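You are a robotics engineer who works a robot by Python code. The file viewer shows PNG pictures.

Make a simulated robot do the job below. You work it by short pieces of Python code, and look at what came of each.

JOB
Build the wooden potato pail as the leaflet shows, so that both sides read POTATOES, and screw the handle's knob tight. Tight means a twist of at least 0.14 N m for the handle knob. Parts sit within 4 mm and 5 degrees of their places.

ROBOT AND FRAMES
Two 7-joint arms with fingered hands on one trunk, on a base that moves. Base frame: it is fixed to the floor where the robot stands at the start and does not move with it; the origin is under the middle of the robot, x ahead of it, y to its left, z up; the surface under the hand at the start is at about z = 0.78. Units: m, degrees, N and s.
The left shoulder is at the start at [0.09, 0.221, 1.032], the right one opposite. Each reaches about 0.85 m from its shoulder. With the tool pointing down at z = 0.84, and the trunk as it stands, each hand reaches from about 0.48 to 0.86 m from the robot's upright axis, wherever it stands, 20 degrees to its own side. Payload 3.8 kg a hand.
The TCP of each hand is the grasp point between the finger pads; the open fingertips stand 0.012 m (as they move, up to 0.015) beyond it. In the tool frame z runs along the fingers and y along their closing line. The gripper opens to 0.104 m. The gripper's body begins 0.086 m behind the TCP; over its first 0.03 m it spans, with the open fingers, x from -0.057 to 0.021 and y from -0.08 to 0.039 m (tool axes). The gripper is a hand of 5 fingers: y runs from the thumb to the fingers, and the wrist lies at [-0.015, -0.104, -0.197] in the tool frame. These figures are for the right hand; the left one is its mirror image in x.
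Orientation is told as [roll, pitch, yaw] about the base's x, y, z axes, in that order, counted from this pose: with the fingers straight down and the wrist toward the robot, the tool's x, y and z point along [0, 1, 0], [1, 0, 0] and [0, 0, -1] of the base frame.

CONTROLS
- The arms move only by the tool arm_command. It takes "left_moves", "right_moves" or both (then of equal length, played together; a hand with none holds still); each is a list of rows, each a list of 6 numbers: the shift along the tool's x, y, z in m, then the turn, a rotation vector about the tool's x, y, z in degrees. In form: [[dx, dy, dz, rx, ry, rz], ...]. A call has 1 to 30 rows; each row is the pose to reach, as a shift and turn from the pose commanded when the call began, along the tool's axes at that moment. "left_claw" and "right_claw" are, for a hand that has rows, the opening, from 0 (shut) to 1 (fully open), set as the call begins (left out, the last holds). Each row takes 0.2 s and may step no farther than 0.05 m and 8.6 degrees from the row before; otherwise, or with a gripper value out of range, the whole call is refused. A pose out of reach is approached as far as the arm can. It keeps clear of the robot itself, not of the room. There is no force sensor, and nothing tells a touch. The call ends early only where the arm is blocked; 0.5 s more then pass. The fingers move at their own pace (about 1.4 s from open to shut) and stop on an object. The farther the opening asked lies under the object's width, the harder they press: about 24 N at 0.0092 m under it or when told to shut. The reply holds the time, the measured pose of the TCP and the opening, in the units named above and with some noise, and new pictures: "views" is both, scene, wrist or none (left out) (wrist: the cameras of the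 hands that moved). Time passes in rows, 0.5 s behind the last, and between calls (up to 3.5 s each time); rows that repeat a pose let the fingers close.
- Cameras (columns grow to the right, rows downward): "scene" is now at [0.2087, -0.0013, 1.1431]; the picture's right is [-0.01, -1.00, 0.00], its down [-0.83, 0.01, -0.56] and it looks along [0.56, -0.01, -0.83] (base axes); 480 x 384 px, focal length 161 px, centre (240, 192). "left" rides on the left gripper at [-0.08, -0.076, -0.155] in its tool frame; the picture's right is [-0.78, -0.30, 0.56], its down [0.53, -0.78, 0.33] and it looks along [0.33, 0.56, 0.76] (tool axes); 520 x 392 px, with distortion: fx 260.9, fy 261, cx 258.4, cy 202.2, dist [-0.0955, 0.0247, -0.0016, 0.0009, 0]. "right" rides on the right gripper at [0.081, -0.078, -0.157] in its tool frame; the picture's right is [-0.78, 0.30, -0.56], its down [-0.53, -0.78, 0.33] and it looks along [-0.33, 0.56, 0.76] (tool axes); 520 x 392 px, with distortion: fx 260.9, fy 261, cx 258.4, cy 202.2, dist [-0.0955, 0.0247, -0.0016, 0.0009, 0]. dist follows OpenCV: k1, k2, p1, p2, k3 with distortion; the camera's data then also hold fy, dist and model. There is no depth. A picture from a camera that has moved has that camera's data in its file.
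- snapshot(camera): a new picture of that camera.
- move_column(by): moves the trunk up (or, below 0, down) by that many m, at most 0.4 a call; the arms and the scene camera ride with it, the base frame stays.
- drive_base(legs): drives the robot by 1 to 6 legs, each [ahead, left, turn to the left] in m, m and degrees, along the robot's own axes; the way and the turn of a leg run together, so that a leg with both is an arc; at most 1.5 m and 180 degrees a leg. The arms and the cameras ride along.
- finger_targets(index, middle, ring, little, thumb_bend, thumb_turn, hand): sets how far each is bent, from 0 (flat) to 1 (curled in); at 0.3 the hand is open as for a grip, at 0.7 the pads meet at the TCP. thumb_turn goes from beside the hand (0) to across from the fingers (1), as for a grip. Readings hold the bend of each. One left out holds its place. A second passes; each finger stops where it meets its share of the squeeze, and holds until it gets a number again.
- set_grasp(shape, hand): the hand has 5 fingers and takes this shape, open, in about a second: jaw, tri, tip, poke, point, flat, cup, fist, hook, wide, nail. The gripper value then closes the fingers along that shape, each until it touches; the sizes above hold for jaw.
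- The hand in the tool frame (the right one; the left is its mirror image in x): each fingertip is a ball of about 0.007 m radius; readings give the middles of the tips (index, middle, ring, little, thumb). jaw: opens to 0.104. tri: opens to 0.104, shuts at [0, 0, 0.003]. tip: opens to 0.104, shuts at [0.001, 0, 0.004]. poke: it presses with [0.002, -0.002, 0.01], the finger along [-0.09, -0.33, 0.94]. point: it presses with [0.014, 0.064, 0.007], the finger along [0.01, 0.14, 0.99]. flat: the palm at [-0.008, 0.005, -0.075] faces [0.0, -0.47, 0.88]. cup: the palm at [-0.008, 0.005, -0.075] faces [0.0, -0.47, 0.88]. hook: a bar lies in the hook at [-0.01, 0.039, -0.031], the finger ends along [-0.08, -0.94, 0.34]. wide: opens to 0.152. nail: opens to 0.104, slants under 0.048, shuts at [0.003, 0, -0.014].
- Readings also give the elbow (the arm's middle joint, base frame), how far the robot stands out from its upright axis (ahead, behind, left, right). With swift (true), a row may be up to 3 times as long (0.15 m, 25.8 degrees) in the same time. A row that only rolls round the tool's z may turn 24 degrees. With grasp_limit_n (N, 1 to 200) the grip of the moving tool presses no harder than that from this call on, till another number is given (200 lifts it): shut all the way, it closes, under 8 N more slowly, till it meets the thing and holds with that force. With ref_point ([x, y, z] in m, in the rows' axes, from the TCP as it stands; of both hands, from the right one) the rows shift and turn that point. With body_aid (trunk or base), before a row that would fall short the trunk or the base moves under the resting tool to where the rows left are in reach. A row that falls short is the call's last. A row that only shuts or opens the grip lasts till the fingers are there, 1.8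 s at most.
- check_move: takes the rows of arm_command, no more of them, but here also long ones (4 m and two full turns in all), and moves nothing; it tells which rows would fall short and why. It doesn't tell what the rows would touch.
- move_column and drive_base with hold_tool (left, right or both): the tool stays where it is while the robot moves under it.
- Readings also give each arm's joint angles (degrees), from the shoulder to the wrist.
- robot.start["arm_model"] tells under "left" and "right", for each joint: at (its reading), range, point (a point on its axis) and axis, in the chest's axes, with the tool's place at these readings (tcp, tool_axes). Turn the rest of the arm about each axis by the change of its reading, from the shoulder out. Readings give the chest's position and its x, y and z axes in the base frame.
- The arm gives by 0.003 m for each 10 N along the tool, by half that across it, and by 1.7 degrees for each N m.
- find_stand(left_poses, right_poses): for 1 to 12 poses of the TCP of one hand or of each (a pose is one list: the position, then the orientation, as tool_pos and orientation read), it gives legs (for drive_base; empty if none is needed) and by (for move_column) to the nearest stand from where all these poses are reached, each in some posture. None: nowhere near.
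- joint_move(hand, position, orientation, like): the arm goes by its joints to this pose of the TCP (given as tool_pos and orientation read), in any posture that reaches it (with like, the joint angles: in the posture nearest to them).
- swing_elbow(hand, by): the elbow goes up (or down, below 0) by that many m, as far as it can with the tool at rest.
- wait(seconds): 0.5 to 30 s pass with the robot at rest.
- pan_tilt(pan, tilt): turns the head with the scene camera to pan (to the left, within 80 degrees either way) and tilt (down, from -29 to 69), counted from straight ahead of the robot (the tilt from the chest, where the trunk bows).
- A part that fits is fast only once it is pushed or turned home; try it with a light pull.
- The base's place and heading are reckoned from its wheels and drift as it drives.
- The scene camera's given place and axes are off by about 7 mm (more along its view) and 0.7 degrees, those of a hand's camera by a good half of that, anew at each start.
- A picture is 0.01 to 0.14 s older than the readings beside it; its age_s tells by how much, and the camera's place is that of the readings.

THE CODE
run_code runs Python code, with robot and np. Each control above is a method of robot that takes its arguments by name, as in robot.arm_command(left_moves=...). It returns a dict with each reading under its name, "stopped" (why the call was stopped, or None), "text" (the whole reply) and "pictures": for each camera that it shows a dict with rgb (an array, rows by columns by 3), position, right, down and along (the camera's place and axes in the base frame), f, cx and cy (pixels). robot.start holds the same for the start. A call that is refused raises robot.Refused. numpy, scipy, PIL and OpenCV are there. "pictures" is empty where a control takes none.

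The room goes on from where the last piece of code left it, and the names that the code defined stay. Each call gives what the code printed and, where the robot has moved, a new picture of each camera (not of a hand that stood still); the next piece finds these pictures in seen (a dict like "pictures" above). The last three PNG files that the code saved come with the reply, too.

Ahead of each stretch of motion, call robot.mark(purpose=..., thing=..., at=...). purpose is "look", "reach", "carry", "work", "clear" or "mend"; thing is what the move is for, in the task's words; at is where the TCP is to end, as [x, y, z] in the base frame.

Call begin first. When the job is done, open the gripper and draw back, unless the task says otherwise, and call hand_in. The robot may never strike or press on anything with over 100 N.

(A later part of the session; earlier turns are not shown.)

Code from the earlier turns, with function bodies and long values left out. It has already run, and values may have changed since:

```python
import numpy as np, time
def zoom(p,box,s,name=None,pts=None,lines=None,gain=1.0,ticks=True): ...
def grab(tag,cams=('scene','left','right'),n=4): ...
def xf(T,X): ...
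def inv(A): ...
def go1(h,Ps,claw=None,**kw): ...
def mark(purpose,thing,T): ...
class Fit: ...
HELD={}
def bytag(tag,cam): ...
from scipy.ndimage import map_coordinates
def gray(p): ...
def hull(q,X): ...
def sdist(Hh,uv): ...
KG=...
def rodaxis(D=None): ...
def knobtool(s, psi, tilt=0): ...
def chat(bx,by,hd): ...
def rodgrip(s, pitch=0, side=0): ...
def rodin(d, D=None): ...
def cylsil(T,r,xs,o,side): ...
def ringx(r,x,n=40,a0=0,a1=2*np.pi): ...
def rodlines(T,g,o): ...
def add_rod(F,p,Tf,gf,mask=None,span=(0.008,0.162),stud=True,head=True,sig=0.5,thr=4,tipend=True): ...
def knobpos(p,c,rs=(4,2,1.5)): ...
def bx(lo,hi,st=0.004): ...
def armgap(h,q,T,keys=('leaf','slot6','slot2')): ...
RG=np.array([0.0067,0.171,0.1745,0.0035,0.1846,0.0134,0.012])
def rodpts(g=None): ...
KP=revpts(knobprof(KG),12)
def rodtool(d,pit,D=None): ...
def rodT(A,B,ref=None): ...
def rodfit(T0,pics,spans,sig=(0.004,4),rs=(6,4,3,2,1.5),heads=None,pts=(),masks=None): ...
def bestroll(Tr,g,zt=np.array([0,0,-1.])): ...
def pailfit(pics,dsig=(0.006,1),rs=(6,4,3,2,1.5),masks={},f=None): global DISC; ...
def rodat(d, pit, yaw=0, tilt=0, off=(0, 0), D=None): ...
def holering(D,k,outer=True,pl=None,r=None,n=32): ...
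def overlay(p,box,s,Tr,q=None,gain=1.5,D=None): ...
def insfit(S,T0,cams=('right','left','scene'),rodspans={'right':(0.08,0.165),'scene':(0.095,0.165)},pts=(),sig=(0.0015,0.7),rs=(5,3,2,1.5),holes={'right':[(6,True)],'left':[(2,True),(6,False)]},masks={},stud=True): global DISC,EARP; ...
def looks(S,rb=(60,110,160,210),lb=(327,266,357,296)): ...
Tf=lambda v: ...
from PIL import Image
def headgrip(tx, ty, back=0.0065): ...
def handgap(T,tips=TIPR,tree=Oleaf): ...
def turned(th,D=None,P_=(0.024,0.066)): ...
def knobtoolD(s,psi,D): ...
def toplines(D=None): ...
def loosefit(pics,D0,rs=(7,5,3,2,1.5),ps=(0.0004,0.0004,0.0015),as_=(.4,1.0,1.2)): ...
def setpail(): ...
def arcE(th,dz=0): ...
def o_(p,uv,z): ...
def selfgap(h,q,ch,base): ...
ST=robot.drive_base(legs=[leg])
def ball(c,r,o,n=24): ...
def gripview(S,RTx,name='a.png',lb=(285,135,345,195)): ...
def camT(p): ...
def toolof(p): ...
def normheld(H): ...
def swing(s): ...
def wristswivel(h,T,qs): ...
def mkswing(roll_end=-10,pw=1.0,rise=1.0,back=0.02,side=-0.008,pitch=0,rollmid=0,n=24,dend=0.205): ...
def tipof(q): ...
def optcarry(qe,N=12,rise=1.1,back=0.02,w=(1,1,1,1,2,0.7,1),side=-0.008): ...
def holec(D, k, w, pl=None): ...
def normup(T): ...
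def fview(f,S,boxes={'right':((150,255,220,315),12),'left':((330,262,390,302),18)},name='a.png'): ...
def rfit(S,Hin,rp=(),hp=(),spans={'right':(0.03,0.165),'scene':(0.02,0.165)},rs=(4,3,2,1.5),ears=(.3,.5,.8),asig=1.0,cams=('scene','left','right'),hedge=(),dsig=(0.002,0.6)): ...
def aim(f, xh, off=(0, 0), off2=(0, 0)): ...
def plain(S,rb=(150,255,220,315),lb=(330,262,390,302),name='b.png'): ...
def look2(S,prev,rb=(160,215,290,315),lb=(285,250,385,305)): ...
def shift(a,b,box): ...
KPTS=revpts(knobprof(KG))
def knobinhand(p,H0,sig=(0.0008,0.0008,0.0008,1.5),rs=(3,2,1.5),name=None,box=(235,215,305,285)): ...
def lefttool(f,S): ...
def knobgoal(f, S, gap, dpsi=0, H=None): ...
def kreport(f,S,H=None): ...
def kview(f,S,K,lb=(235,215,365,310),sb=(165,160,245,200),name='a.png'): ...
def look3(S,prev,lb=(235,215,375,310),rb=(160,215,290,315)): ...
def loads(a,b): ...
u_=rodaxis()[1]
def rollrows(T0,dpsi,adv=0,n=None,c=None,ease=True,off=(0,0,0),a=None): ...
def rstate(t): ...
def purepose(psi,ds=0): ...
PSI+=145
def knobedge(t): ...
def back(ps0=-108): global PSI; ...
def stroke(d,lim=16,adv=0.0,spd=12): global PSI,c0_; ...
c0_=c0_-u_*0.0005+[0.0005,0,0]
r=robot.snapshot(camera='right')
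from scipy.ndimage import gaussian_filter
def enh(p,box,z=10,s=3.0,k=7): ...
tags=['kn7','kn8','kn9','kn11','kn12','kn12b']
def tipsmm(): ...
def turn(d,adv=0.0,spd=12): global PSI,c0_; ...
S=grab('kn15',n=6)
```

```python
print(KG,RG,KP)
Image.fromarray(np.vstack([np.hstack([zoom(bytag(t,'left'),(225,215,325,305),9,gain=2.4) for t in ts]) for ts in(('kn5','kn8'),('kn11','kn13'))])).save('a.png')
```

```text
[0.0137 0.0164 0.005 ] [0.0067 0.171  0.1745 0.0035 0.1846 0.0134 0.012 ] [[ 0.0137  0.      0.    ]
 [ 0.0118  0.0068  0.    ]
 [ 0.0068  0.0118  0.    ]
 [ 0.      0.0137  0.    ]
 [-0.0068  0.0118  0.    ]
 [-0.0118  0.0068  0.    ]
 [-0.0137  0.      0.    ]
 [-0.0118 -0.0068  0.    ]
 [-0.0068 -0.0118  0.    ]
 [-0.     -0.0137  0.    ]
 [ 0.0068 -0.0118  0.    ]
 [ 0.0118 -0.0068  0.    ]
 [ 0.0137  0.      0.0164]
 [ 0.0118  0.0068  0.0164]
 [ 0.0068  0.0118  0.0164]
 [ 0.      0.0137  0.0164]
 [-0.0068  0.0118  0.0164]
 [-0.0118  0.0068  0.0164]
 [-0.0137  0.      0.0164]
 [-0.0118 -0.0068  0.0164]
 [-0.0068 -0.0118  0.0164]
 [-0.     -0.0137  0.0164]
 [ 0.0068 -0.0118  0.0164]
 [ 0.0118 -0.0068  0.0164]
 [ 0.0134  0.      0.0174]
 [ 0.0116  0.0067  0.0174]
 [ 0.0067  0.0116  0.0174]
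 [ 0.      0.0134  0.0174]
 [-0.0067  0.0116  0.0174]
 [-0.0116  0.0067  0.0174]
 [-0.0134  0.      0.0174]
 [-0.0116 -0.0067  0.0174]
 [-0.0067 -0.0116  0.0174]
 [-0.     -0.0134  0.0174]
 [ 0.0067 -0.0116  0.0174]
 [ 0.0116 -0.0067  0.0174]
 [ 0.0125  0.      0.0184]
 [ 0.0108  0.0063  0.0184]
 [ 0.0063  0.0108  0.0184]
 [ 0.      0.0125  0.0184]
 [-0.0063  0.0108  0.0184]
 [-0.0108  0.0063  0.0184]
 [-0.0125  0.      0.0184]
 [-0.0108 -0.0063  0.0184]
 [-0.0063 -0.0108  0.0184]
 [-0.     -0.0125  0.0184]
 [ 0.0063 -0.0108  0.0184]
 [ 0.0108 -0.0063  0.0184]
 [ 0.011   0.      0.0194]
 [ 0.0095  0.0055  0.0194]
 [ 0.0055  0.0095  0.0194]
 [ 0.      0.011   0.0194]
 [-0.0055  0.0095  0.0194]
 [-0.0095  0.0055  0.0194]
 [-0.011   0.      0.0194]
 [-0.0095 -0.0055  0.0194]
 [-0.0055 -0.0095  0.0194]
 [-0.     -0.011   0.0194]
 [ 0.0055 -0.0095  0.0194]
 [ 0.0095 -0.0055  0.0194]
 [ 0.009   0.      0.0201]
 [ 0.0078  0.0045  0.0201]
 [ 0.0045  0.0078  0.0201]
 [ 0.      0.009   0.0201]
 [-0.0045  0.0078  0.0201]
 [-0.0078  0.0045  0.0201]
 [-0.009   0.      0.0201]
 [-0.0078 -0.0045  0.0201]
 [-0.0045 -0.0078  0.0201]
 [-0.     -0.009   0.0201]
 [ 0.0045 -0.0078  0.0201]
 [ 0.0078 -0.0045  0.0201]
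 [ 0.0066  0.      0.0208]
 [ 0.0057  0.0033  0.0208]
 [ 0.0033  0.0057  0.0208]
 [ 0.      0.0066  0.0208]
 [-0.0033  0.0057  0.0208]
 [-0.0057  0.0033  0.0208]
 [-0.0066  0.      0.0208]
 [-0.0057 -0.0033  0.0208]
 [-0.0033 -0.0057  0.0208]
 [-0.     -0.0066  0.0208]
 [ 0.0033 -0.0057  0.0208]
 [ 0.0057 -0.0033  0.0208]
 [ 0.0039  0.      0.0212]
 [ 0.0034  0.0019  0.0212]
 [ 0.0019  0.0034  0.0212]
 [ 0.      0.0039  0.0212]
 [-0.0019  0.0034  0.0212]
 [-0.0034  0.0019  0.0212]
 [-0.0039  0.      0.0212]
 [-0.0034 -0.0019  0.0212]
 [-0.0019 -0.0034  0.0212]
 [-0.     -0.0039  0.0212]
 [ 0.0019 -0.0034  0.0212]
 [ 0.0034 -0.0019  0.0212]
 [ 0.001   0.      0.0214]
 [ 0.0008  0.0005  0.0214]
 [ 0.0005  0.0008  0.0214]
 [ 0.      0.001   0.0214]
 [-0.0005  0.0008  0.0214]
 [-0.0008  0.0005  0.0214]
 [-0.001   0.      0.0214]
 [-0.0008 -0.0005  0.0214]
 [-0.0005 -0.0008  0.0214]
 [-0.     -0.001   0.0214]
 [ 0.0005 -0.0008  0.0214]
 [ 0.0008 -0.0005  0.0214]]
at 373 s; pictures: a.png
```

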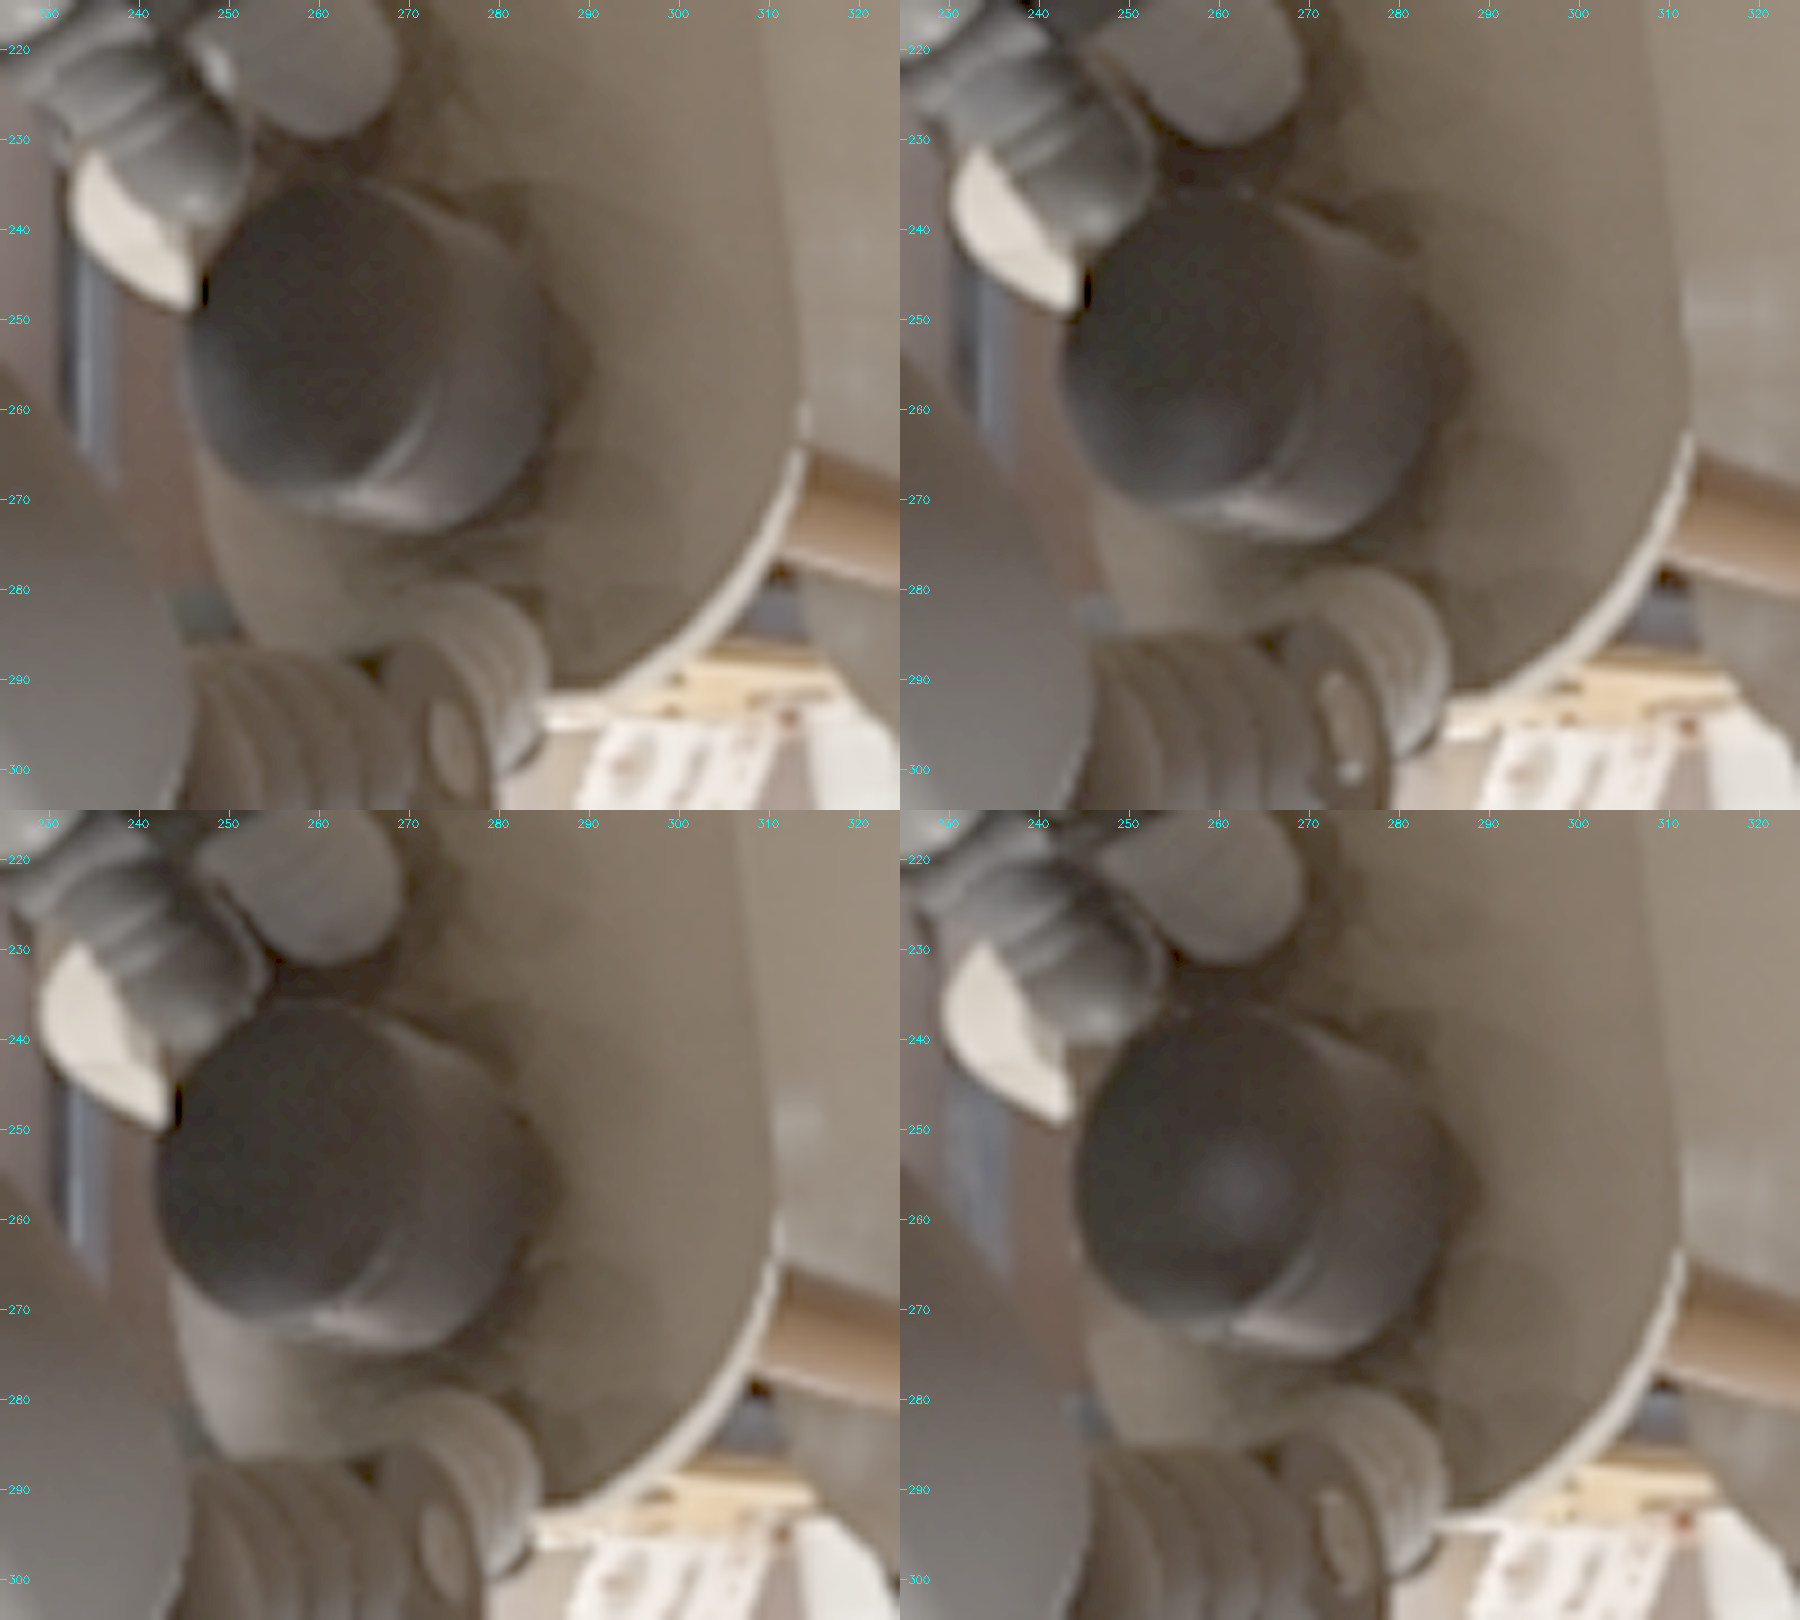

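```python
def SS(t):return {c:bytag(t,c) for c in('scene','left','right')}
def knobfit(t,vis=False):
    S=SS(t);f=rfit(S,HELD['right'])
    Tn=normup(f.T);ho=xf(inv(Tn),holec(f.v['disc'],2,0,f.v['pl2']));h6=xf(inv(Tn),holec(f.v['disc'],6,0,f.v['pl6']))
    out=[]
    g=Fit();g.add('k',[0.177,ho[1],ho[2]],[0.004,0.0004,0.0004])
    qs={c:f.cam(S[c]) for c in('left','scene')}
    Kf=lambda k:(xf(Tn,k),np.c_[Tn[1][:,1],Tn[1][:,2],Tn[1][:,0]])
    def resid(k,c,ret=False):
        q=qs[c];U=hull(q,xf(Kf(k),KPTS));U=np.vstack([U,U[:1]]);d=np.r_[0,np.cumsum(np.linalg.norm(np.diff(U,axis=0),axis=1))];s=np.linspace(0,d[-1],81)[:-1]
        P=np.c_[np.interp(s,d,U[:,0]),np.interp(s,d,U[:,1])];tn=np.roll(P,-1,0)-np.roll(P,1,0);tn/=np.linalg.norm(tn,axis=1)[:,None];n=np.c_[tn[:,1],-tn[:,0]];n*=np.sign(((P-P.mean(0))*n).sum(1))[:,None]
        im=np.log(S[c]['rgb'].astype(float)[...,0]+15)
        gr=map_coordinates(im,[P[:,1]+.6*n[:,1],P[:,0]+.6*n[:,0]],order=1)-map_coordinates(im,[P[:,1]-.6*n[:,1],P[:,0]-.6*n[:,0]],order=1)
        if c=='scene':gr=gr*(n[:,0]<-0.7)
        return np.clip(gr,0,0.35).mean()
    best=[]
    for a in np.arange(0.173,0.1821,0.00025):
        sc=max((resid(np.array([a,ho[1]+y,ho[2]+z]),'left')-0.003*(y*y+z*z)/0.0005**2,y,z) for y in(-.0008,-.0004,0,.0004,.0008) for z in(-.0008,-.0004,0,.0004,.0008))
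        best.append((a,sc[0],resid(np.array([a,ho[1],ho[2]]),'scene'),sc[1],sc[2]))
    b=np.array(best);i=b[:,1].argmax();j=b[:,2].argmax()
    print(t,'ear2 outer at',round(ho[0]*1e3,1),'ear6 outer',round(h6[0]*1e3,1),'knob base: left cam',round(b[i,0]*1e3,2),b[i,3:]*1e3,'scene',round(b[j,0]*1e3,2))
    if vis:kview(f,S,Kf(np.array([b[i,0],ho[1]+b[i,3],ho[2]+b[i,4]])),lb=(225,215,335,305),name=vis)
for t in('kn5','kn8','kn9','kn11','kn12','kn13','kn15'):knobfit(t,{'kn13':'a.png','kn15':'b.png'}.get(t))
```

```text
disc [ 0.3815  0.2723  0.8036 -3.7363] rms 0.75 rod in hand [-0.   0.  -0.1] [-0.11 -0.13] ear leans [np.float64(0.1), np.float64(0.4)]
holes (mid) in rod frame [along, toward robot, up] mm: {6: [5.2, 0.3, 0.4], 2: [168.9, 2.0, -1.2]}
kn5 ear2 outer at 173.4 ear6 outer 0.8 knob base: left cam 177.0 [-0.4 -0.8] scene 177.5
disc [ 0.382   0.2728  0.8039 -4.1358] rms 0.75 rod in hand [-0.   0.3  0.2] [-0.11  0.12] ear leans [np.float64(0.4), np.float64(1.4)]
holes (mid) in rod frame [along, toward robot, up] mm: {6: [5.6, 0.2, 0.0], 2: [173.7, -0.7, -0.9]}
kn8 ear2 outer at 178.2 ear6 outer 1.1 knob base: left cam 179.75 [0. 0.] scene 176.5
disc [ 0.3807  0.2721  0.8035 -4.1795] rms 0.71 rod in hand [-0.   0.4  0.2] [-0.47 -0.08] ear leans [np.float64(-0.1), np.float64(-0.1)]
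holes (mid) in rod frame [along, toward robot, up] mm: {6: [7.1, 0.8, -0.6], 2: [168.5, -1.2, -2.2]}
kn9 ear2 outer at 173.0 ear6 outer 2.6 knob base: left cam 174.25 [-0.4  0.8] scene 178.0
disc [ 0.3811  0.2718  0.8037 -3.8155] rms 0.75 rod in hand [0.  0.1 0.2] [-0.2 -0.3] ear leans [np.float64(-0.2), np.float64(-0.0)]
holes (mid) in rod frame [along, toward robot, up] mm: {6: [6.8, 0.9, -0.4], 2: [168.1, 1.5, -1.8]}
kn11 ear2 outer at 172.6 ear6 outer 2.3 knob base: left cam 176.5 [ 0.  -0.4] scene 177.25
disc [ 0.3814  0.2716  0.8039 -4.3377] rms 0.76 rod in hand [-0.  -0.2 -0.1] [-0.12 -0.27] ear leans [np.float64(-0.2), np.float64(0.1)]
holes (mid) in rod frame [along, toward robot, up] mm: {6: [6.8, 1.4, -0.4], 2: [168.5, -0.3, -0.8]}
kn12 ear2 outer at 173.0 ear6 outer 2.4 knob base: left cam 175.5 [ 0.  -0.4] scene 176.5
disc [ 0.3814  0.2714  0.804  -3.7686] rms 0.73 rod in hand [-0.  -0.2 -0.2] [-0.25 -0.19] ear leans [np.float64(-0.2), np.float64(0.1)]
holes (mid) in rod frame [along, toward robot, up] mm: {6: [6.7, 1.3, -0.2], 2: [168.4, 1.9, -1.1]}
kn13 ear2 outer at 172.9 ear6 outer 2.2 knob base: left cam 174.25 [-0.4 -0.8] scene 175.5
disc [ 0.3816  0.2716  0.8035 -4.4054] rms 0.74 rod in hand [-0.  -0.1 -0.1] [-0.19 -0.34] ear leans [np.float64(-0.2), np.float64(-0.1)]
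holes (mid) in rod frame [along, toward robot, up] mm: {6: [7.2, 1.5, -0.6], 2: [168.4, -0.4, -1.2]}
kn15 ear2 outer at 172.8 ear6 outer 2.8 knob base: left cam 175.5 [0. 0.] scene 176.25
at 373 s; pictures: a.png, b.png
```

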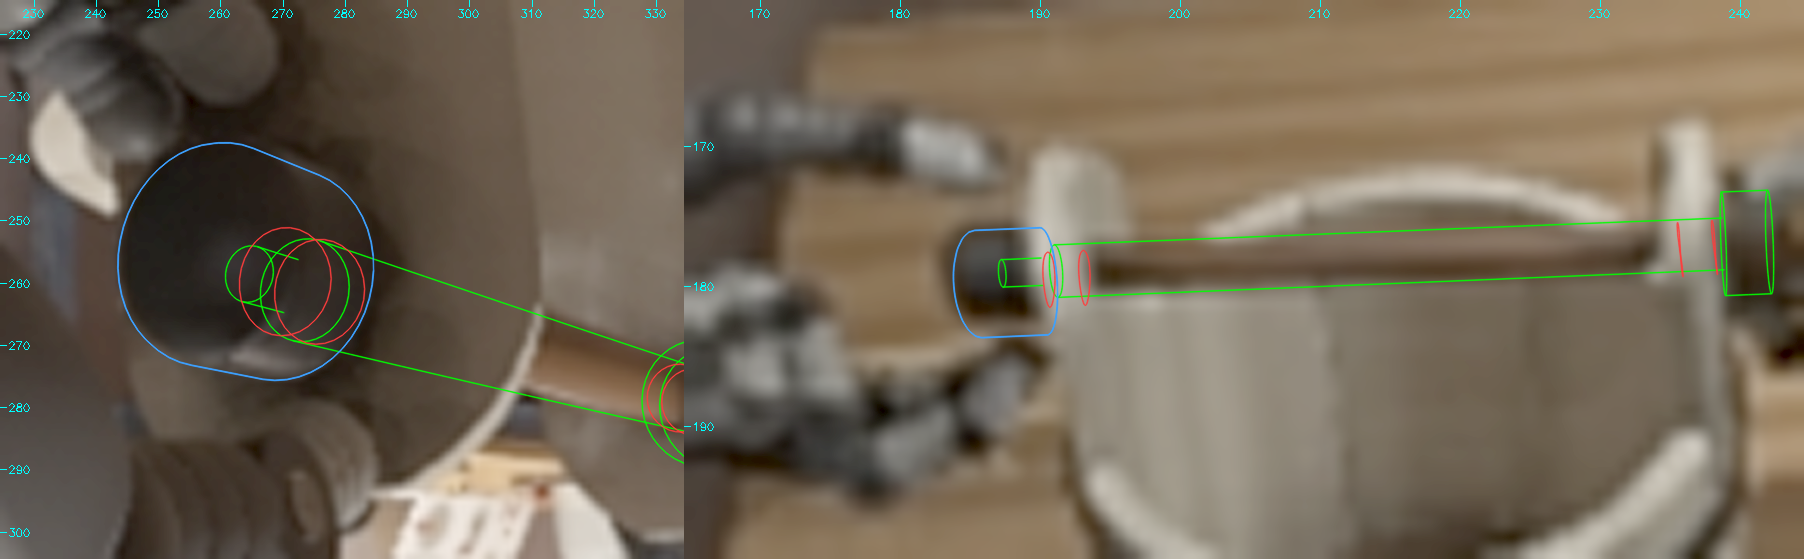

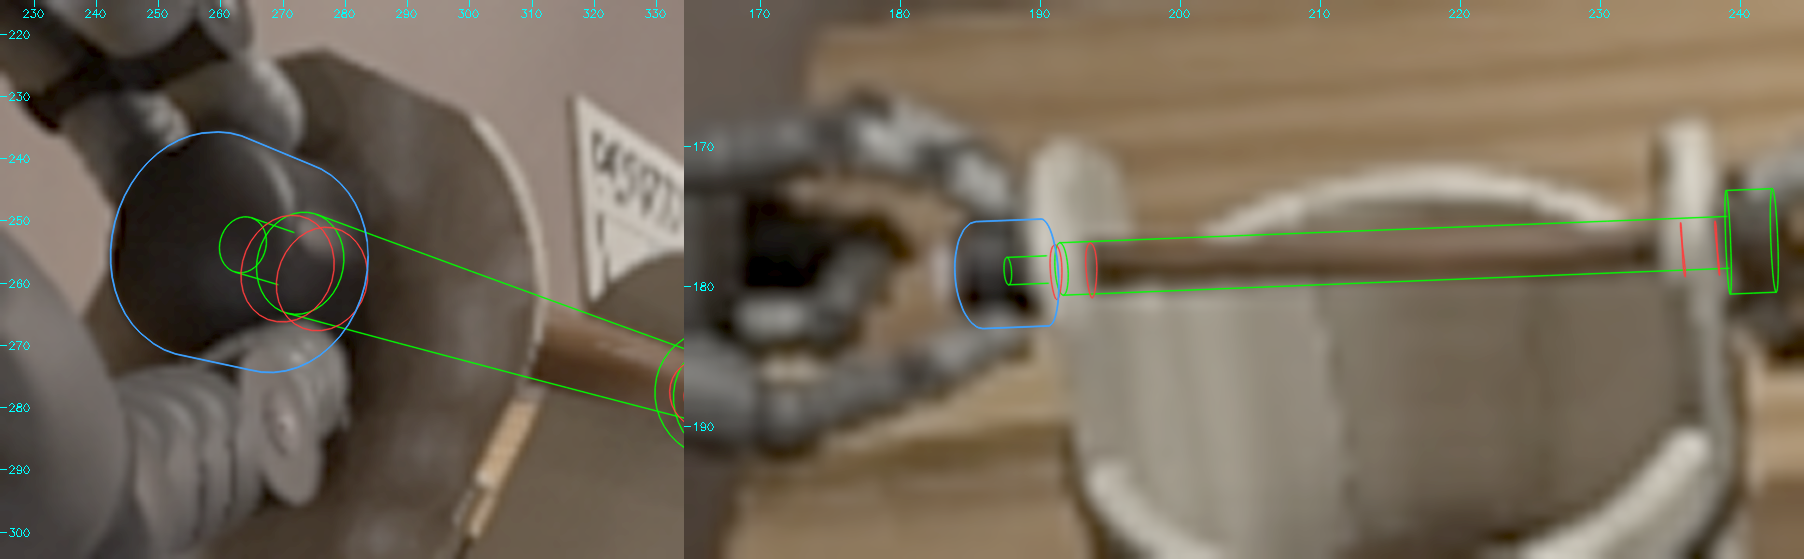

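```python
def rload(a,b):
    A,B=bytag(a,'right'),bytag(b,'right')
    print(a,b,'R thumb',shift(A,B,(243,272,256,288)),'index',shift(A,B,(246,208,272,228)),'head',shift(A,B,(238,236,272,262)),'leaflet',shift(A,B,(120,110,200,160)),'ear6',shift(A,B,(200,255,232,295)))
mark('work','screw the handle knob',purepose(37))
back()
S=grab('kn16',n=6);tipsmm()
stroke(145)
S=grab('kn17',n=6);tipsmm()
for t in('kn13','kn16','kn12','kn17'):print(t,knobedge(t))
for a,b in(('kn5','kn7'),('kn8','kn9'),('kn11','kn12'),('kn13','kn15'),('kn16','kn15'),('kn16','kn17')):rload(a,b)
loads('kn15','kn17')
look3(S,'kn15',lb=(200,205,340,330))
```

```text
t 377.2 stopped None base [-0.2025, 0.2553, -6.8] chest [-0.2105, 0.2575, 1.224]
  left [0.3894, 0.3731, 0.9944] [89.7, 71.9, 175.9] open 0.0387 err mm [-0.2 -0.5  0.9] deg [ 0.1  0.1 -0.1] q [68.5, 40.3, -61.6, 50.3, 123.0, -91.3, 106.7]
[ -7.8  26.    4.2   7.6  27.    3.5   0.  -28.5   2.5] [  9.   16.    4.3  -9.   17.3   4.   -0.5 -18.3   2.8] [89.7, 71.9, 175.9] [91.8, 79.9, -5.5] [0.3744, 0.1737, 0.9952]
t 383.0 stopped None base [-0.2025, 0.2553, -6.8] chest [-0.2099, 0.2596, 1.2261]
  left [0.3895, 0.3736, 0.9926] [-90.5, -37.2, -3.5] open 0.0198 err mm [-0.1  0.  -0.9] deg [-0.4 -0.2 -0.1] q [28.8, 22.3, -6.6, 57.0, 140.5, -68.3, -49.6]
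[[-0.0093, 0.0171, 0.004], [0.0077, 0.0145, 0.004]] [0.0003, -0.0181, 0.0022] | [0.3743, 0.1754, 0.9931] [91.9, 79.9, -5.4] [[0.009, 0.017, 0.0039], [-0.0082, 0.0169, 0.0027]] [-0.0005, -0.0183, 0.0028]
[ -9.3  17.1   4.    7.7  14.5   4.    0.3 -18.1   2.2] [  9.   17.    3.9  -8.2  16.9   2.7  -0.5 -18.3   2.8] [-90.5, -37.2, -3.5] [91.9, 79.9, -5.4] [0.3743, 0.1754, 0.9931]
kn13 (np.float64(182.69), (0.0, 0.125, 0.99))
kn16 (np.float64(183.34), (-0.125, 0.25, 0.98))
kn12 (np.float64(182.77), (0.0, 0.125, 0.99))
kn17 (np.float64(182.84), (-0.125, 0.375, 0.97))
kn5 kn7 R thumb (0.0, 0.0, 1.0) index (0.125, 0.125, 0.98) head (0.125, 0.0, 0.96) leaflet (1.125, -0.25, 0.98) ear6 (1.0, 0.875, 0.85)
kn8 kn9 R thumb (0.125, 0.25, 0.99) index (0.0, 0.125, 0.99) head (0.25, 0.125, 0.92) leaflet (-0.125, 0.625, 0.98) ear6 (0.0, 0.125, 0.88)
kn11 kn12 R thumb (0.75, 0.375, 0.99) index (0.0, 0.125, 0.99) head (0.375, 0.375, 0.87) leaflet (0.5, -0.125, 0.99) ear6 (0.375, 0.125, 0.89)
kn13 kn15 R thumb (0.875, 0.5, 0.98) index (0.0, 0.125, 0.99) head (0.5, 0.625, 0.91) leaflet (0.25, -1.125, 0.98) ear6 (0.25, 0.125, 0.89)
kn16 kn15 R thumb (0.75, 0.375, 0.99) index (0.375, 0.25, 0.98) head (0.375, 0.5, 0.92) leaflet (0.125, -1.375, 0.97) ear6 (0.25, 0.125, 0.9)
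kn16 kn17 R thumb (-0.125, -0.125, 0.99) index (0.375, 0.125, 0.97) head (-0.25, 0.0, 0.96) leaflet (0.25, -3.0, 0.84) ear6 (0.25, 0.375, 0.87)
left: thumb (-1.0, 0.5, 0.93) index (-0.25, -1.875, 0.84) knob top (0.875, -0.75, 0.66) | right: thumb (-0.875, -0.5, 0.99) head (-0.625, -0.375, 0.88) leaflet (0.25, -1.75, 0.92) ear6 (0.0, 0.125, 0.88) ear2 (0.25, 0.0, 0.88)
at 383 s; pictures: scene, b.png, c.png
```

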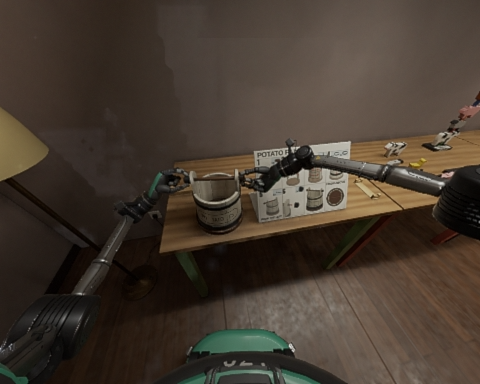

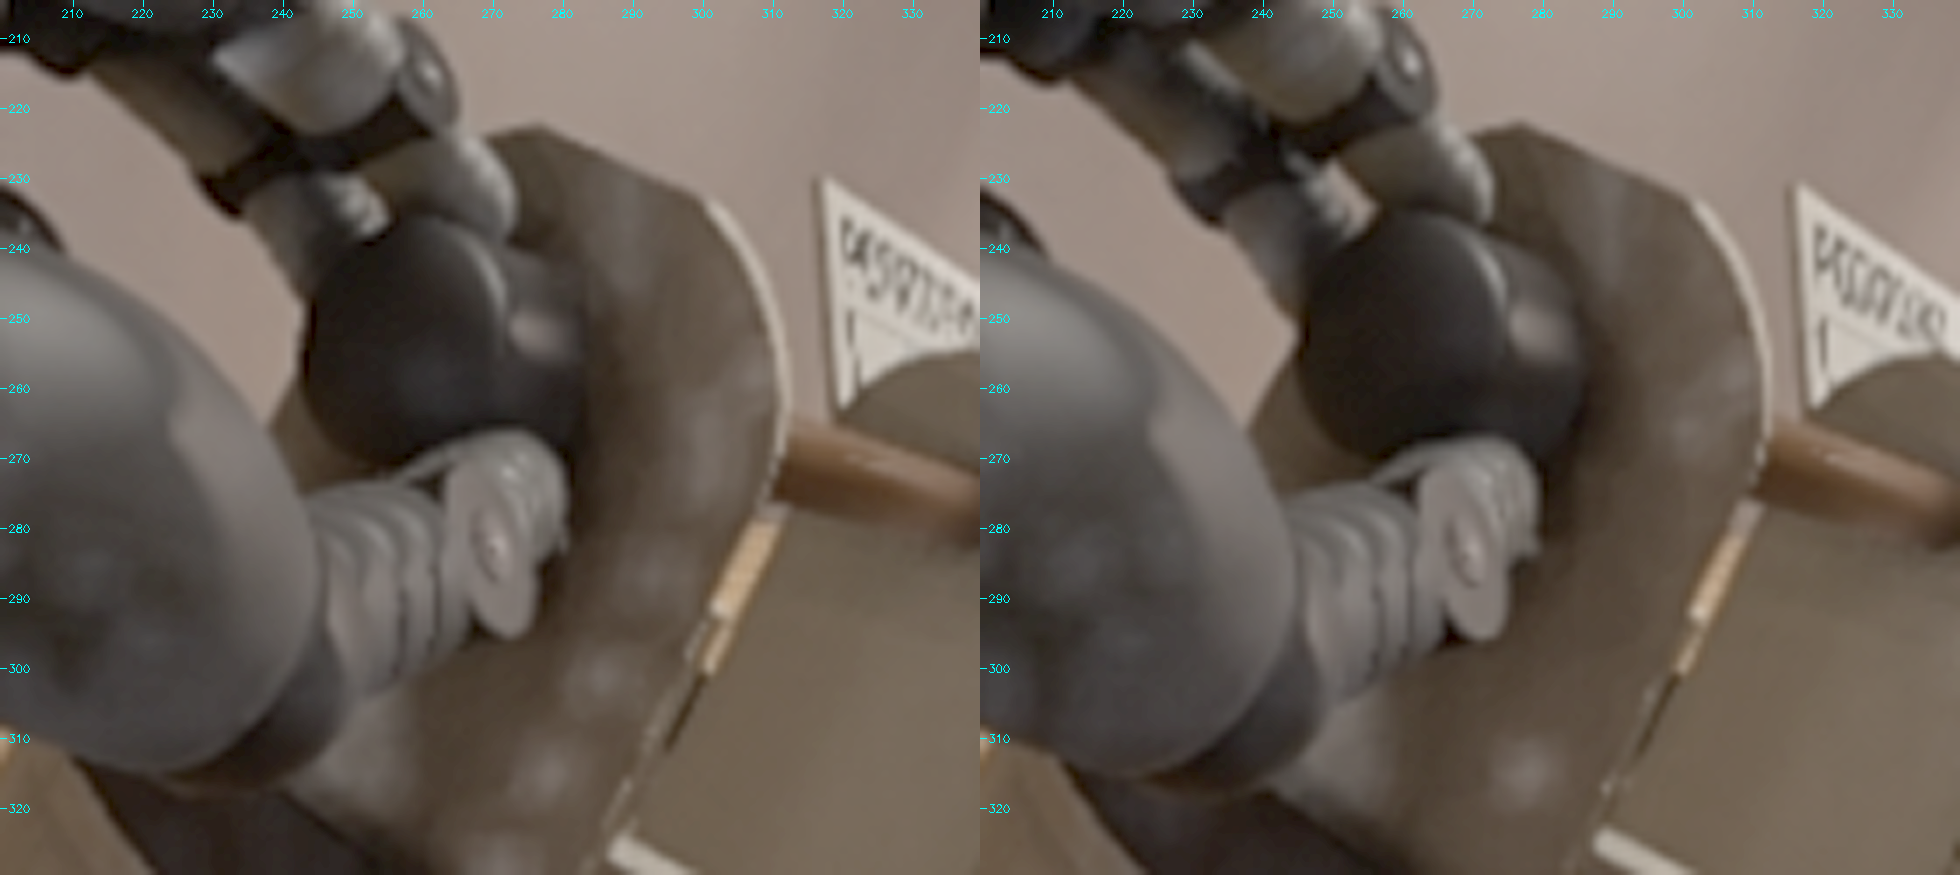

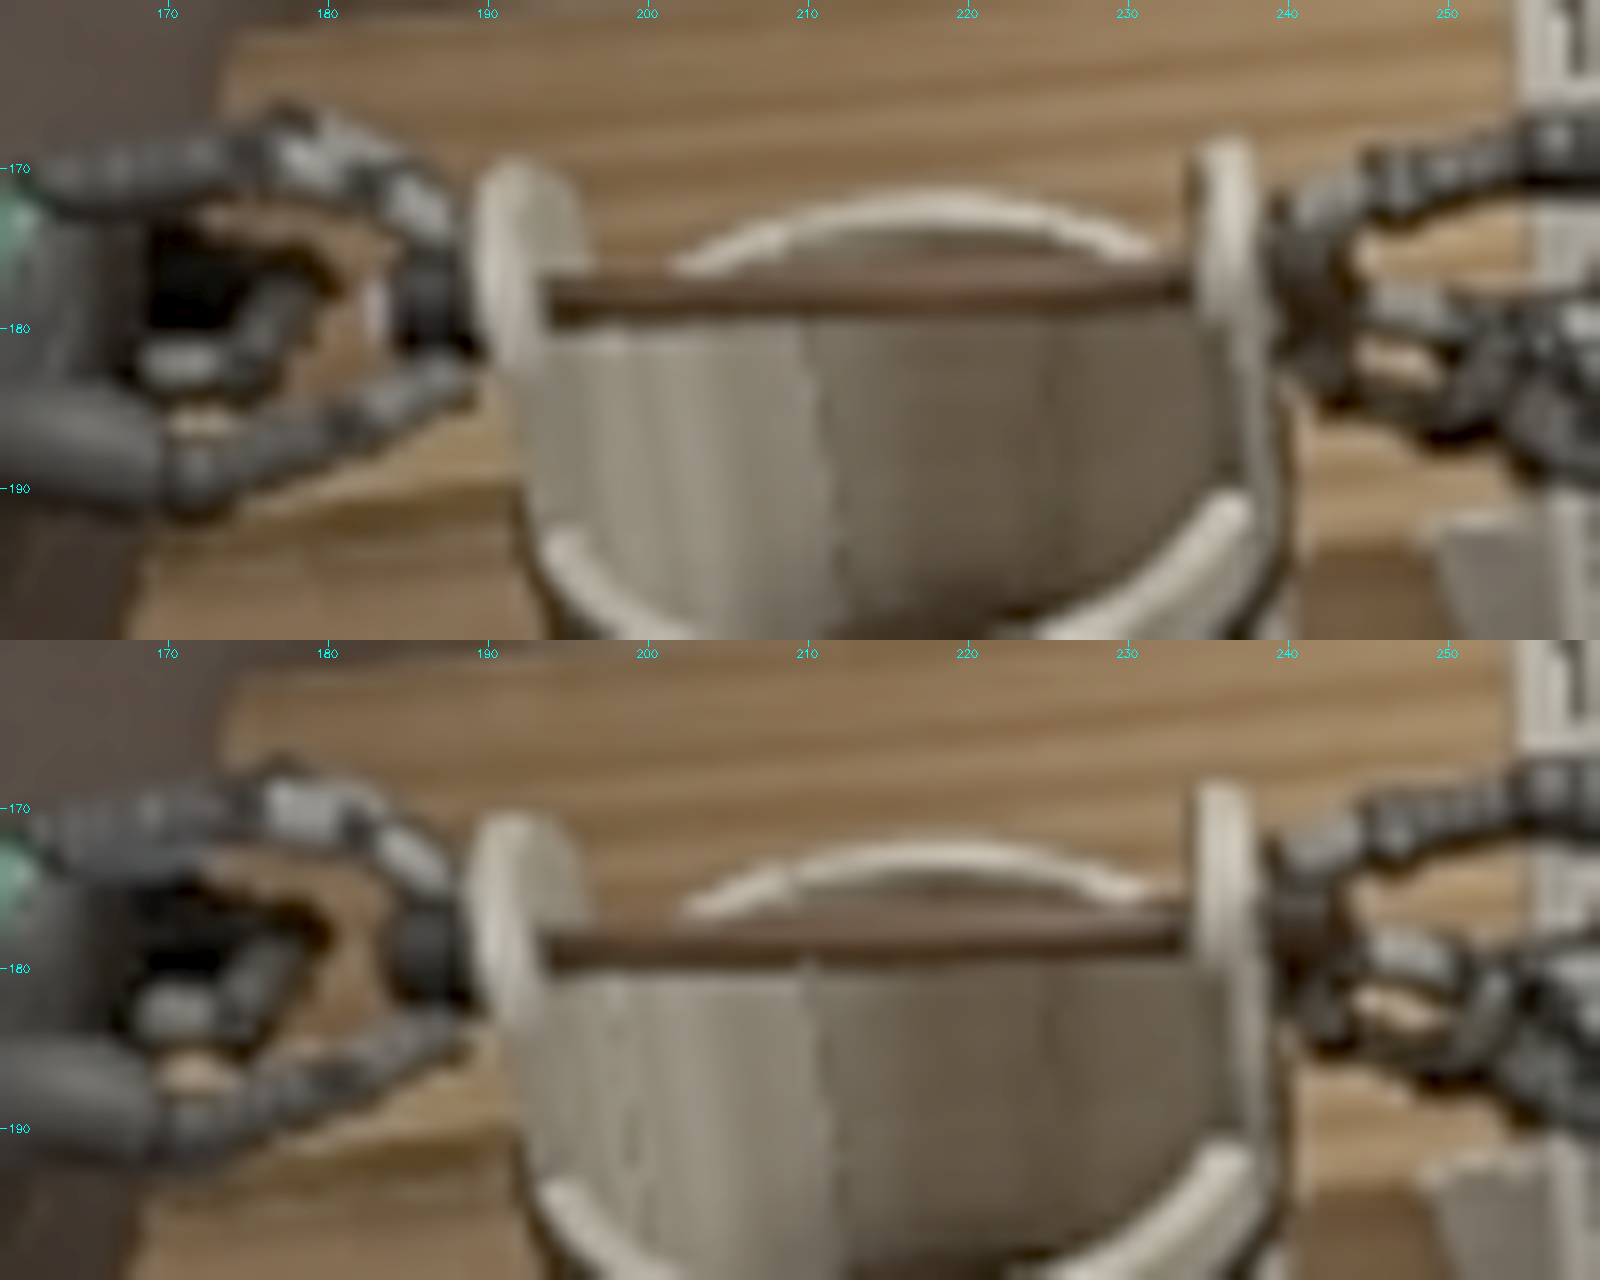

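```python
print(ST["left joints allow a turn about the tool's z of"])
def ecc(a,b,box,fn=None):
    x0,y0,x1,y1=box
    g=(lambda p:gaussian_filter(np.log(p['rgb'].astype(float).mean(2)+20),0.6)) if fn is None else fn
    A,B=g(a),g(b);Y,X=np.mgrid[y0:y1:0.5,x0:x1:0.5];va=map_coordinates(A,[Y,X],order=3).ravel()
    from scipy.optimize import least_squares
    r=least_squares(lambda d:map_coordinates(B,[Y+d[1],X+d[0]],order=3).ravel()*d[2]+d[3]-va,[0,0,1,0],loss='soft_l1',f_scale=0.05*va.std()/0.3,diff_step=None,x_scale=[1,1,.1,.1])
    return r.x[:2]
def kedge(t):
    g=bytag(t,'scene')['rgb'].astype(float);out=[]
    for w in(1.0,0.5):
        r=g[...,0]-w*g[...,2];o=[]
        v0=178.8+ecc(bytag('kn5','scene'),bytag(t,'scene'),(196,174,232,182))[1]
        for v in(v0-.6,v0,v0+.6):
            xs=np.arange(180.5,186,0.02);val=map_coordinates(r,[xs*0+v,xs],order=1);hi=val[:25].mean();lo=val[-50:].mean();o.append(xs[0]+np.sum(np.clip((val-lo)/(hi-lo),0,1.2))*0.02)
        out.append(np.mean(o))
    return out
ref=bytag('kn5','scene')
for t in ['kn%d'%i for i in range(3,18)]:
    try:
        p=bytag(t,'scene');h=ecc(ref,p,(239,166,258,188));e2=ecc(ref,p,(189,168,198,176));e6=ecc(ref,p,(232,166,238,178));lf=ecc(ref,p,(255,195,300,215));k=kedge(t)
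        print(t,'psi',np.round(p['st']['left_orientation'][1]),'open',p['st']['left_opening'],'knob',np.round(k,2),'hand',np.round(h[0],2),'knob-hand mm',np.round((np.array(k)-h[0]-182.4)*3.5,1),'ear2',np.round((e2-lf)*3.5,1),'ear6',np.round((e6-lf)*3.5,1),'hand-leaf',round((h-lf)[0]*3.5,1))
    except Exception as e:print(t,e)
Image.fromarray(np.vstack([np.hstack([zoom(bytag(t,'scene'),(176,168,198,188),20,gain=1.6) for t in ts]) for ts in(('kn5','kn8','kn11','kn13'),('kn7','kn9','kn12','kn15'),('kn14','kn16','kn17','kn10'))])).save('a.png')
```

```text
[20.0, -160.0]
kn3 psi 37.0 open 0.022 knob [183.56 184.42] hand -0.04 knob-hand mm [4.2 7.2] ear2 [-0.6 -1.2] ear6 [-0.3 -0.2] hand-leaf -0.3
kn4 psi -38.0 open 0.0219 knob [182.49 182.09] hand -0.03 knob-hand mm [ 0.4 -1. ] ear2 [-0.6  0.2] ear6 [-0.1  0.2] hand-leaf -0.2
kn5 psi 72.0 open 0.043 knob [182.74 182.5 ] hand 0.0 knob-hand mm [1.2 0.3] ear2 [0. 0.] ear6 [0. 0.] hand-leaf 0.0
kn6 psi 72.0 open 0.0148 knob [182.98 182.78] hand -0.04 knob-hand mm [2.2 1.5] ear2 [0.1 0.1] ear6 [-0.1  0. ] hand-leaf -0.2
kn7 psi -37.0 open 0.017 knob [183.23 182.97] hand -0.12 knob-hand mm [3.3 2.4] ear2 [0.3 0.4] ear6 [-0.6  0.1] hand-leaf -0.5
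kn8 psi 72.0 open 0.0395 knob [182.95 182.77] hand -0.0 knob-hand mm [1.9 1.3] ear2 [ 0.8 -0.1] ear6 [0.3 0. ] hand-leaf -0.0
kn9 psi -37.0 open 0.0176 knob [183.6  183.43] hand 0.07 knob-hand mm [4.  3.4] ear2 [ 1.5 -0.3] ear6 [0.8 0. ] hand-leaf 0.3
kn10 psi -37.0 open 0.0176 knob [182.85 182.52] hand -0.41 knob-hand mm [3.  1.9] ear2 [0.7 0.1] ear6 [-1.6  0.5] hand-leaf -1.4
kn11 psi 72.0 open 0.0404 knob [183.17 183.03] hand 0.01 knob-hand mm [2.7 2.1] ear2 [ 1.7 -0.4] ear6 [0.5 0.2] hand-leaf 0.0
kn12 psi -37.0 open 0.0182 knob [183.93 183.82] hand -0.03 knob-hand mm [5.4 5. ] ear2 [ 1.5 -0.2] ear6 [0.3 0.1] hand-leaf 0.0
kn13 psi 72.0 open 0.0381 knob [183.18 183.05] hand -0.05 knob-hand mm [2.9 2.5] ear2 [ 1.3 -0.4] ear6 [0.7 0. ] hand-leaf -0.1
kn14 psi 72.0 open 0.0185 knob [183.26 183.07] hand -0.0 knob-hand mm [3.  2.4] ear2 [ 1.2 -0.2] ear6 [ 0.3 -0. ] hand-leaf -0.0
kn15 psi -37.0 open 0.0191 knob [183.18 184.42] hand -0.01 knob-hand mm [2.8 7.1] ear2 [ 1.5 -0.8] ear6 [0.6 0.3] hand-leaf -0.1
kn16 psi 72.0 open 0.0387 knob [183.4  183.32] hand 0.01 knob-hand mm [3.5 3.2] ear2 [ 1.2 -0.2] ear6 [ 0.9 -0.2] hand-leaf 0.2
kn17 psi -37.0 open 0.0198 knob [183.69 183.6 ] hand -0.28 knob-hand mm [5.5 5.2] ear2 [ 1.  -0.2] ear6 [-0.2  0.2] hand-leaf -0.8
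at 383 s; pictures: a.png
```

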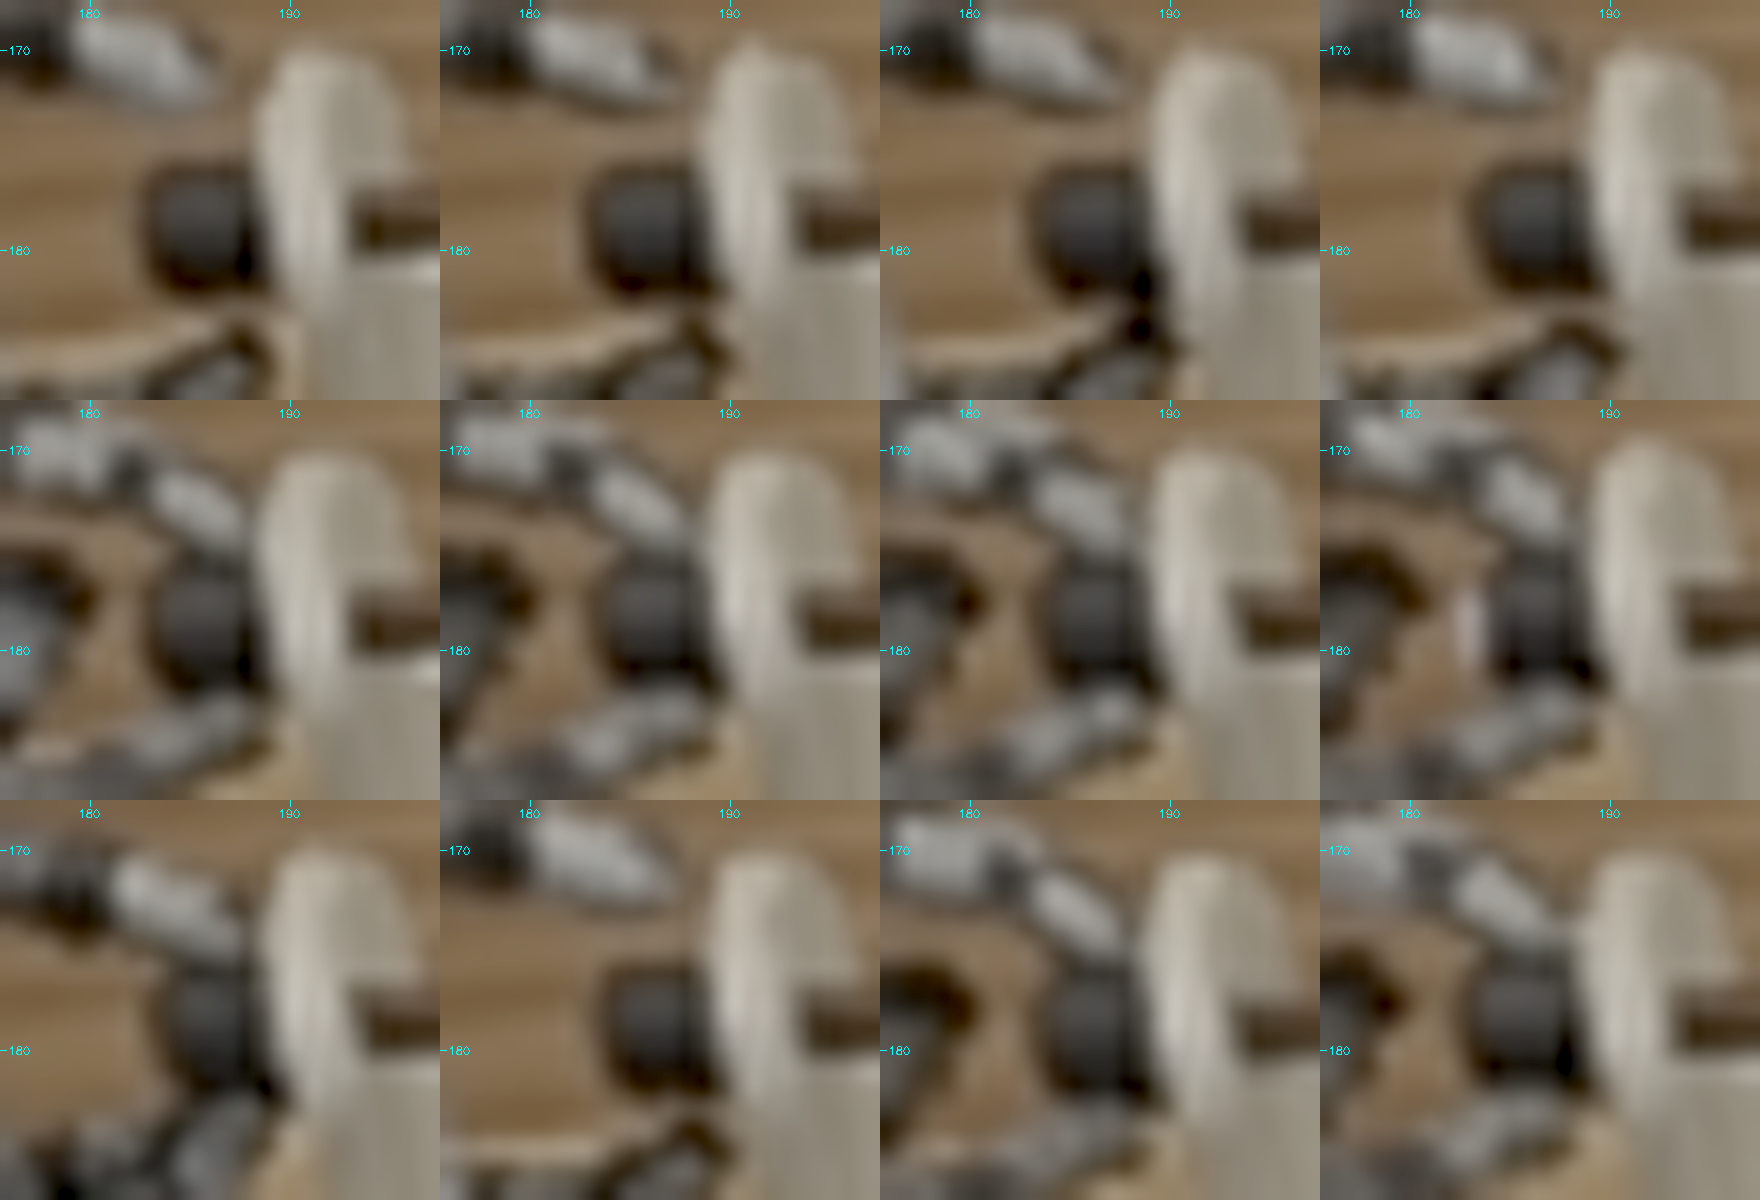

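```python
def krep(t):
    p=bytag(t,'scene');h=ecc(ref,p,(239,166,258,188));e2=ecc(ref,p,(189,168,198,176));e6=ecc(ref,p,(232,166,238,178));lf=ecc(ref,p,(255,195,300,215));k=kedge(t)
    print(t,'open',p['st']['left_opening'],'knob-hand mm',np.round((np.array(k)-h[0]-182.4)*3.5,1),'ear2',np.round((e2-lf)*3.5,1),'ear6',np.round((e6-lf)*3.5,1),'hand-leaf',round((h-lf)[0]*3.5,1))
mark('work','screw the handle knob',purepose(37))
back()
S=grab('kn18',n=6);tipsmm();krep('kn18');rload('kn18','kn17')
stroke(145)
S=grab('kn19',n=6);tipsmm();krep('kn19');rload('kn18','kn19');loads('kn9','kn19')
look3(S,'kn17',lb=(200,205,340,330))
```

```text
t 387.7 stopped None base [-0.2025, 0.2554, -6.8] chest [-0.2099, 0.2597, 1.2256]
  left [0.3908, 0.3722, 0.9929] [90.0, 71.9, 176.2] open 0.0395 err mm [ 1.2 -1.4 -0.6] deg [ 0.   0.1 -0.1] q [68.5, 40.0, -61.9, 49.7, 123.1, -91.1, 106.3]
[ -8.9  25.3   4.3   8.6  27.3   3.8   0.8 -27.1   2.1] [  9.   17.    3.9  -8.2  16.9   2.7  -0.5 -18.3   2.8] [90.0, 71.9, 176.2] [91.8, 79.8, -5.6] [0.3744, 0.174, 0.9941]
kn18 open 0.0395 knob-hand mm [4.2 4.1] ear2 [ 2.1 -0.3] ear6 [0.9 0.3] hand-leaf 0.1
kn18 kn17 R thumb (-0.375, -0.375, 0.97) index (0.0, -0.125, 0.99) head (-0.375, 0.0, 0.94) leaflet (0.375, -1.75, 0.92) ear6 (0.0, 0.375, 0.86)
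t 392.9 stopped None base [-0.2025, 0.2554, -6.8] chest [-0.2117, 0.2582, 1.2245]
  left [0.391, 0.3734, 0.9941] [-90.2, -36.8, -3.7] open 0.019 err mm [ 1.4 -0.2  0.6] deg [-0.1  0.2 -0.1] q [28.9, 23.0, -7.7, 57.7, 141.2, -67.3, -49.4]
[[-0.0094, 0.0162, 0.0036], [0.009, 0.0152, 0.0038]] [0.0003, -0.0193, 0.0027] | [0.3741, 0.1741, 0.9941] [91.7, 79.7, -5.7] [[0.009, 0.017, 0.0039], [-0.0082, 0.0169, 0.0027]] [-0.0005, -0.0183, 0.0028]
[ -9.4  16.2   3.6   9.   15.2   3.8   0.3 -19.3   2.7] [  9.   17.    3.9  -8.2  16.9   2.7  -0.5 -18.3   2.8] [-90.2, -36.8, -3.7] [91.7, 79.7, -5.7] [0.3741, 0.1741, 0.9941]
kn19 open 0.019 knob-hand mm [7.2 7.2] ear2 [ 1.8 -0.4] ear6 [0.7 0.2] hand-leaf -0.1
kn18 kn19 R thumb (-0.5, -0.625, 0.98) index (0.0, -0.125, 0.99) head (-0.25, -0.25, 0.92) leaflet (-0.5, -1.375, 0.95) ear6 (-0.25, -0.125, 0.89)
left: thumb (-0.25, 0.75, 0.95) index (0.125, 0.0, 0.92) knob top (0.375, 1.375, 0.65) | right: thumb (-0.625, -0.625, 0.98) head (-0.25, -0.375, 0.87) leaflet (-0.625, -3.0, 0.88) ear6 (-0.375, -0.75, 0.96) ear2 (-0.75, -0.875, 0.95)
at 393 s; pictures: scene, b.png, c.png
```

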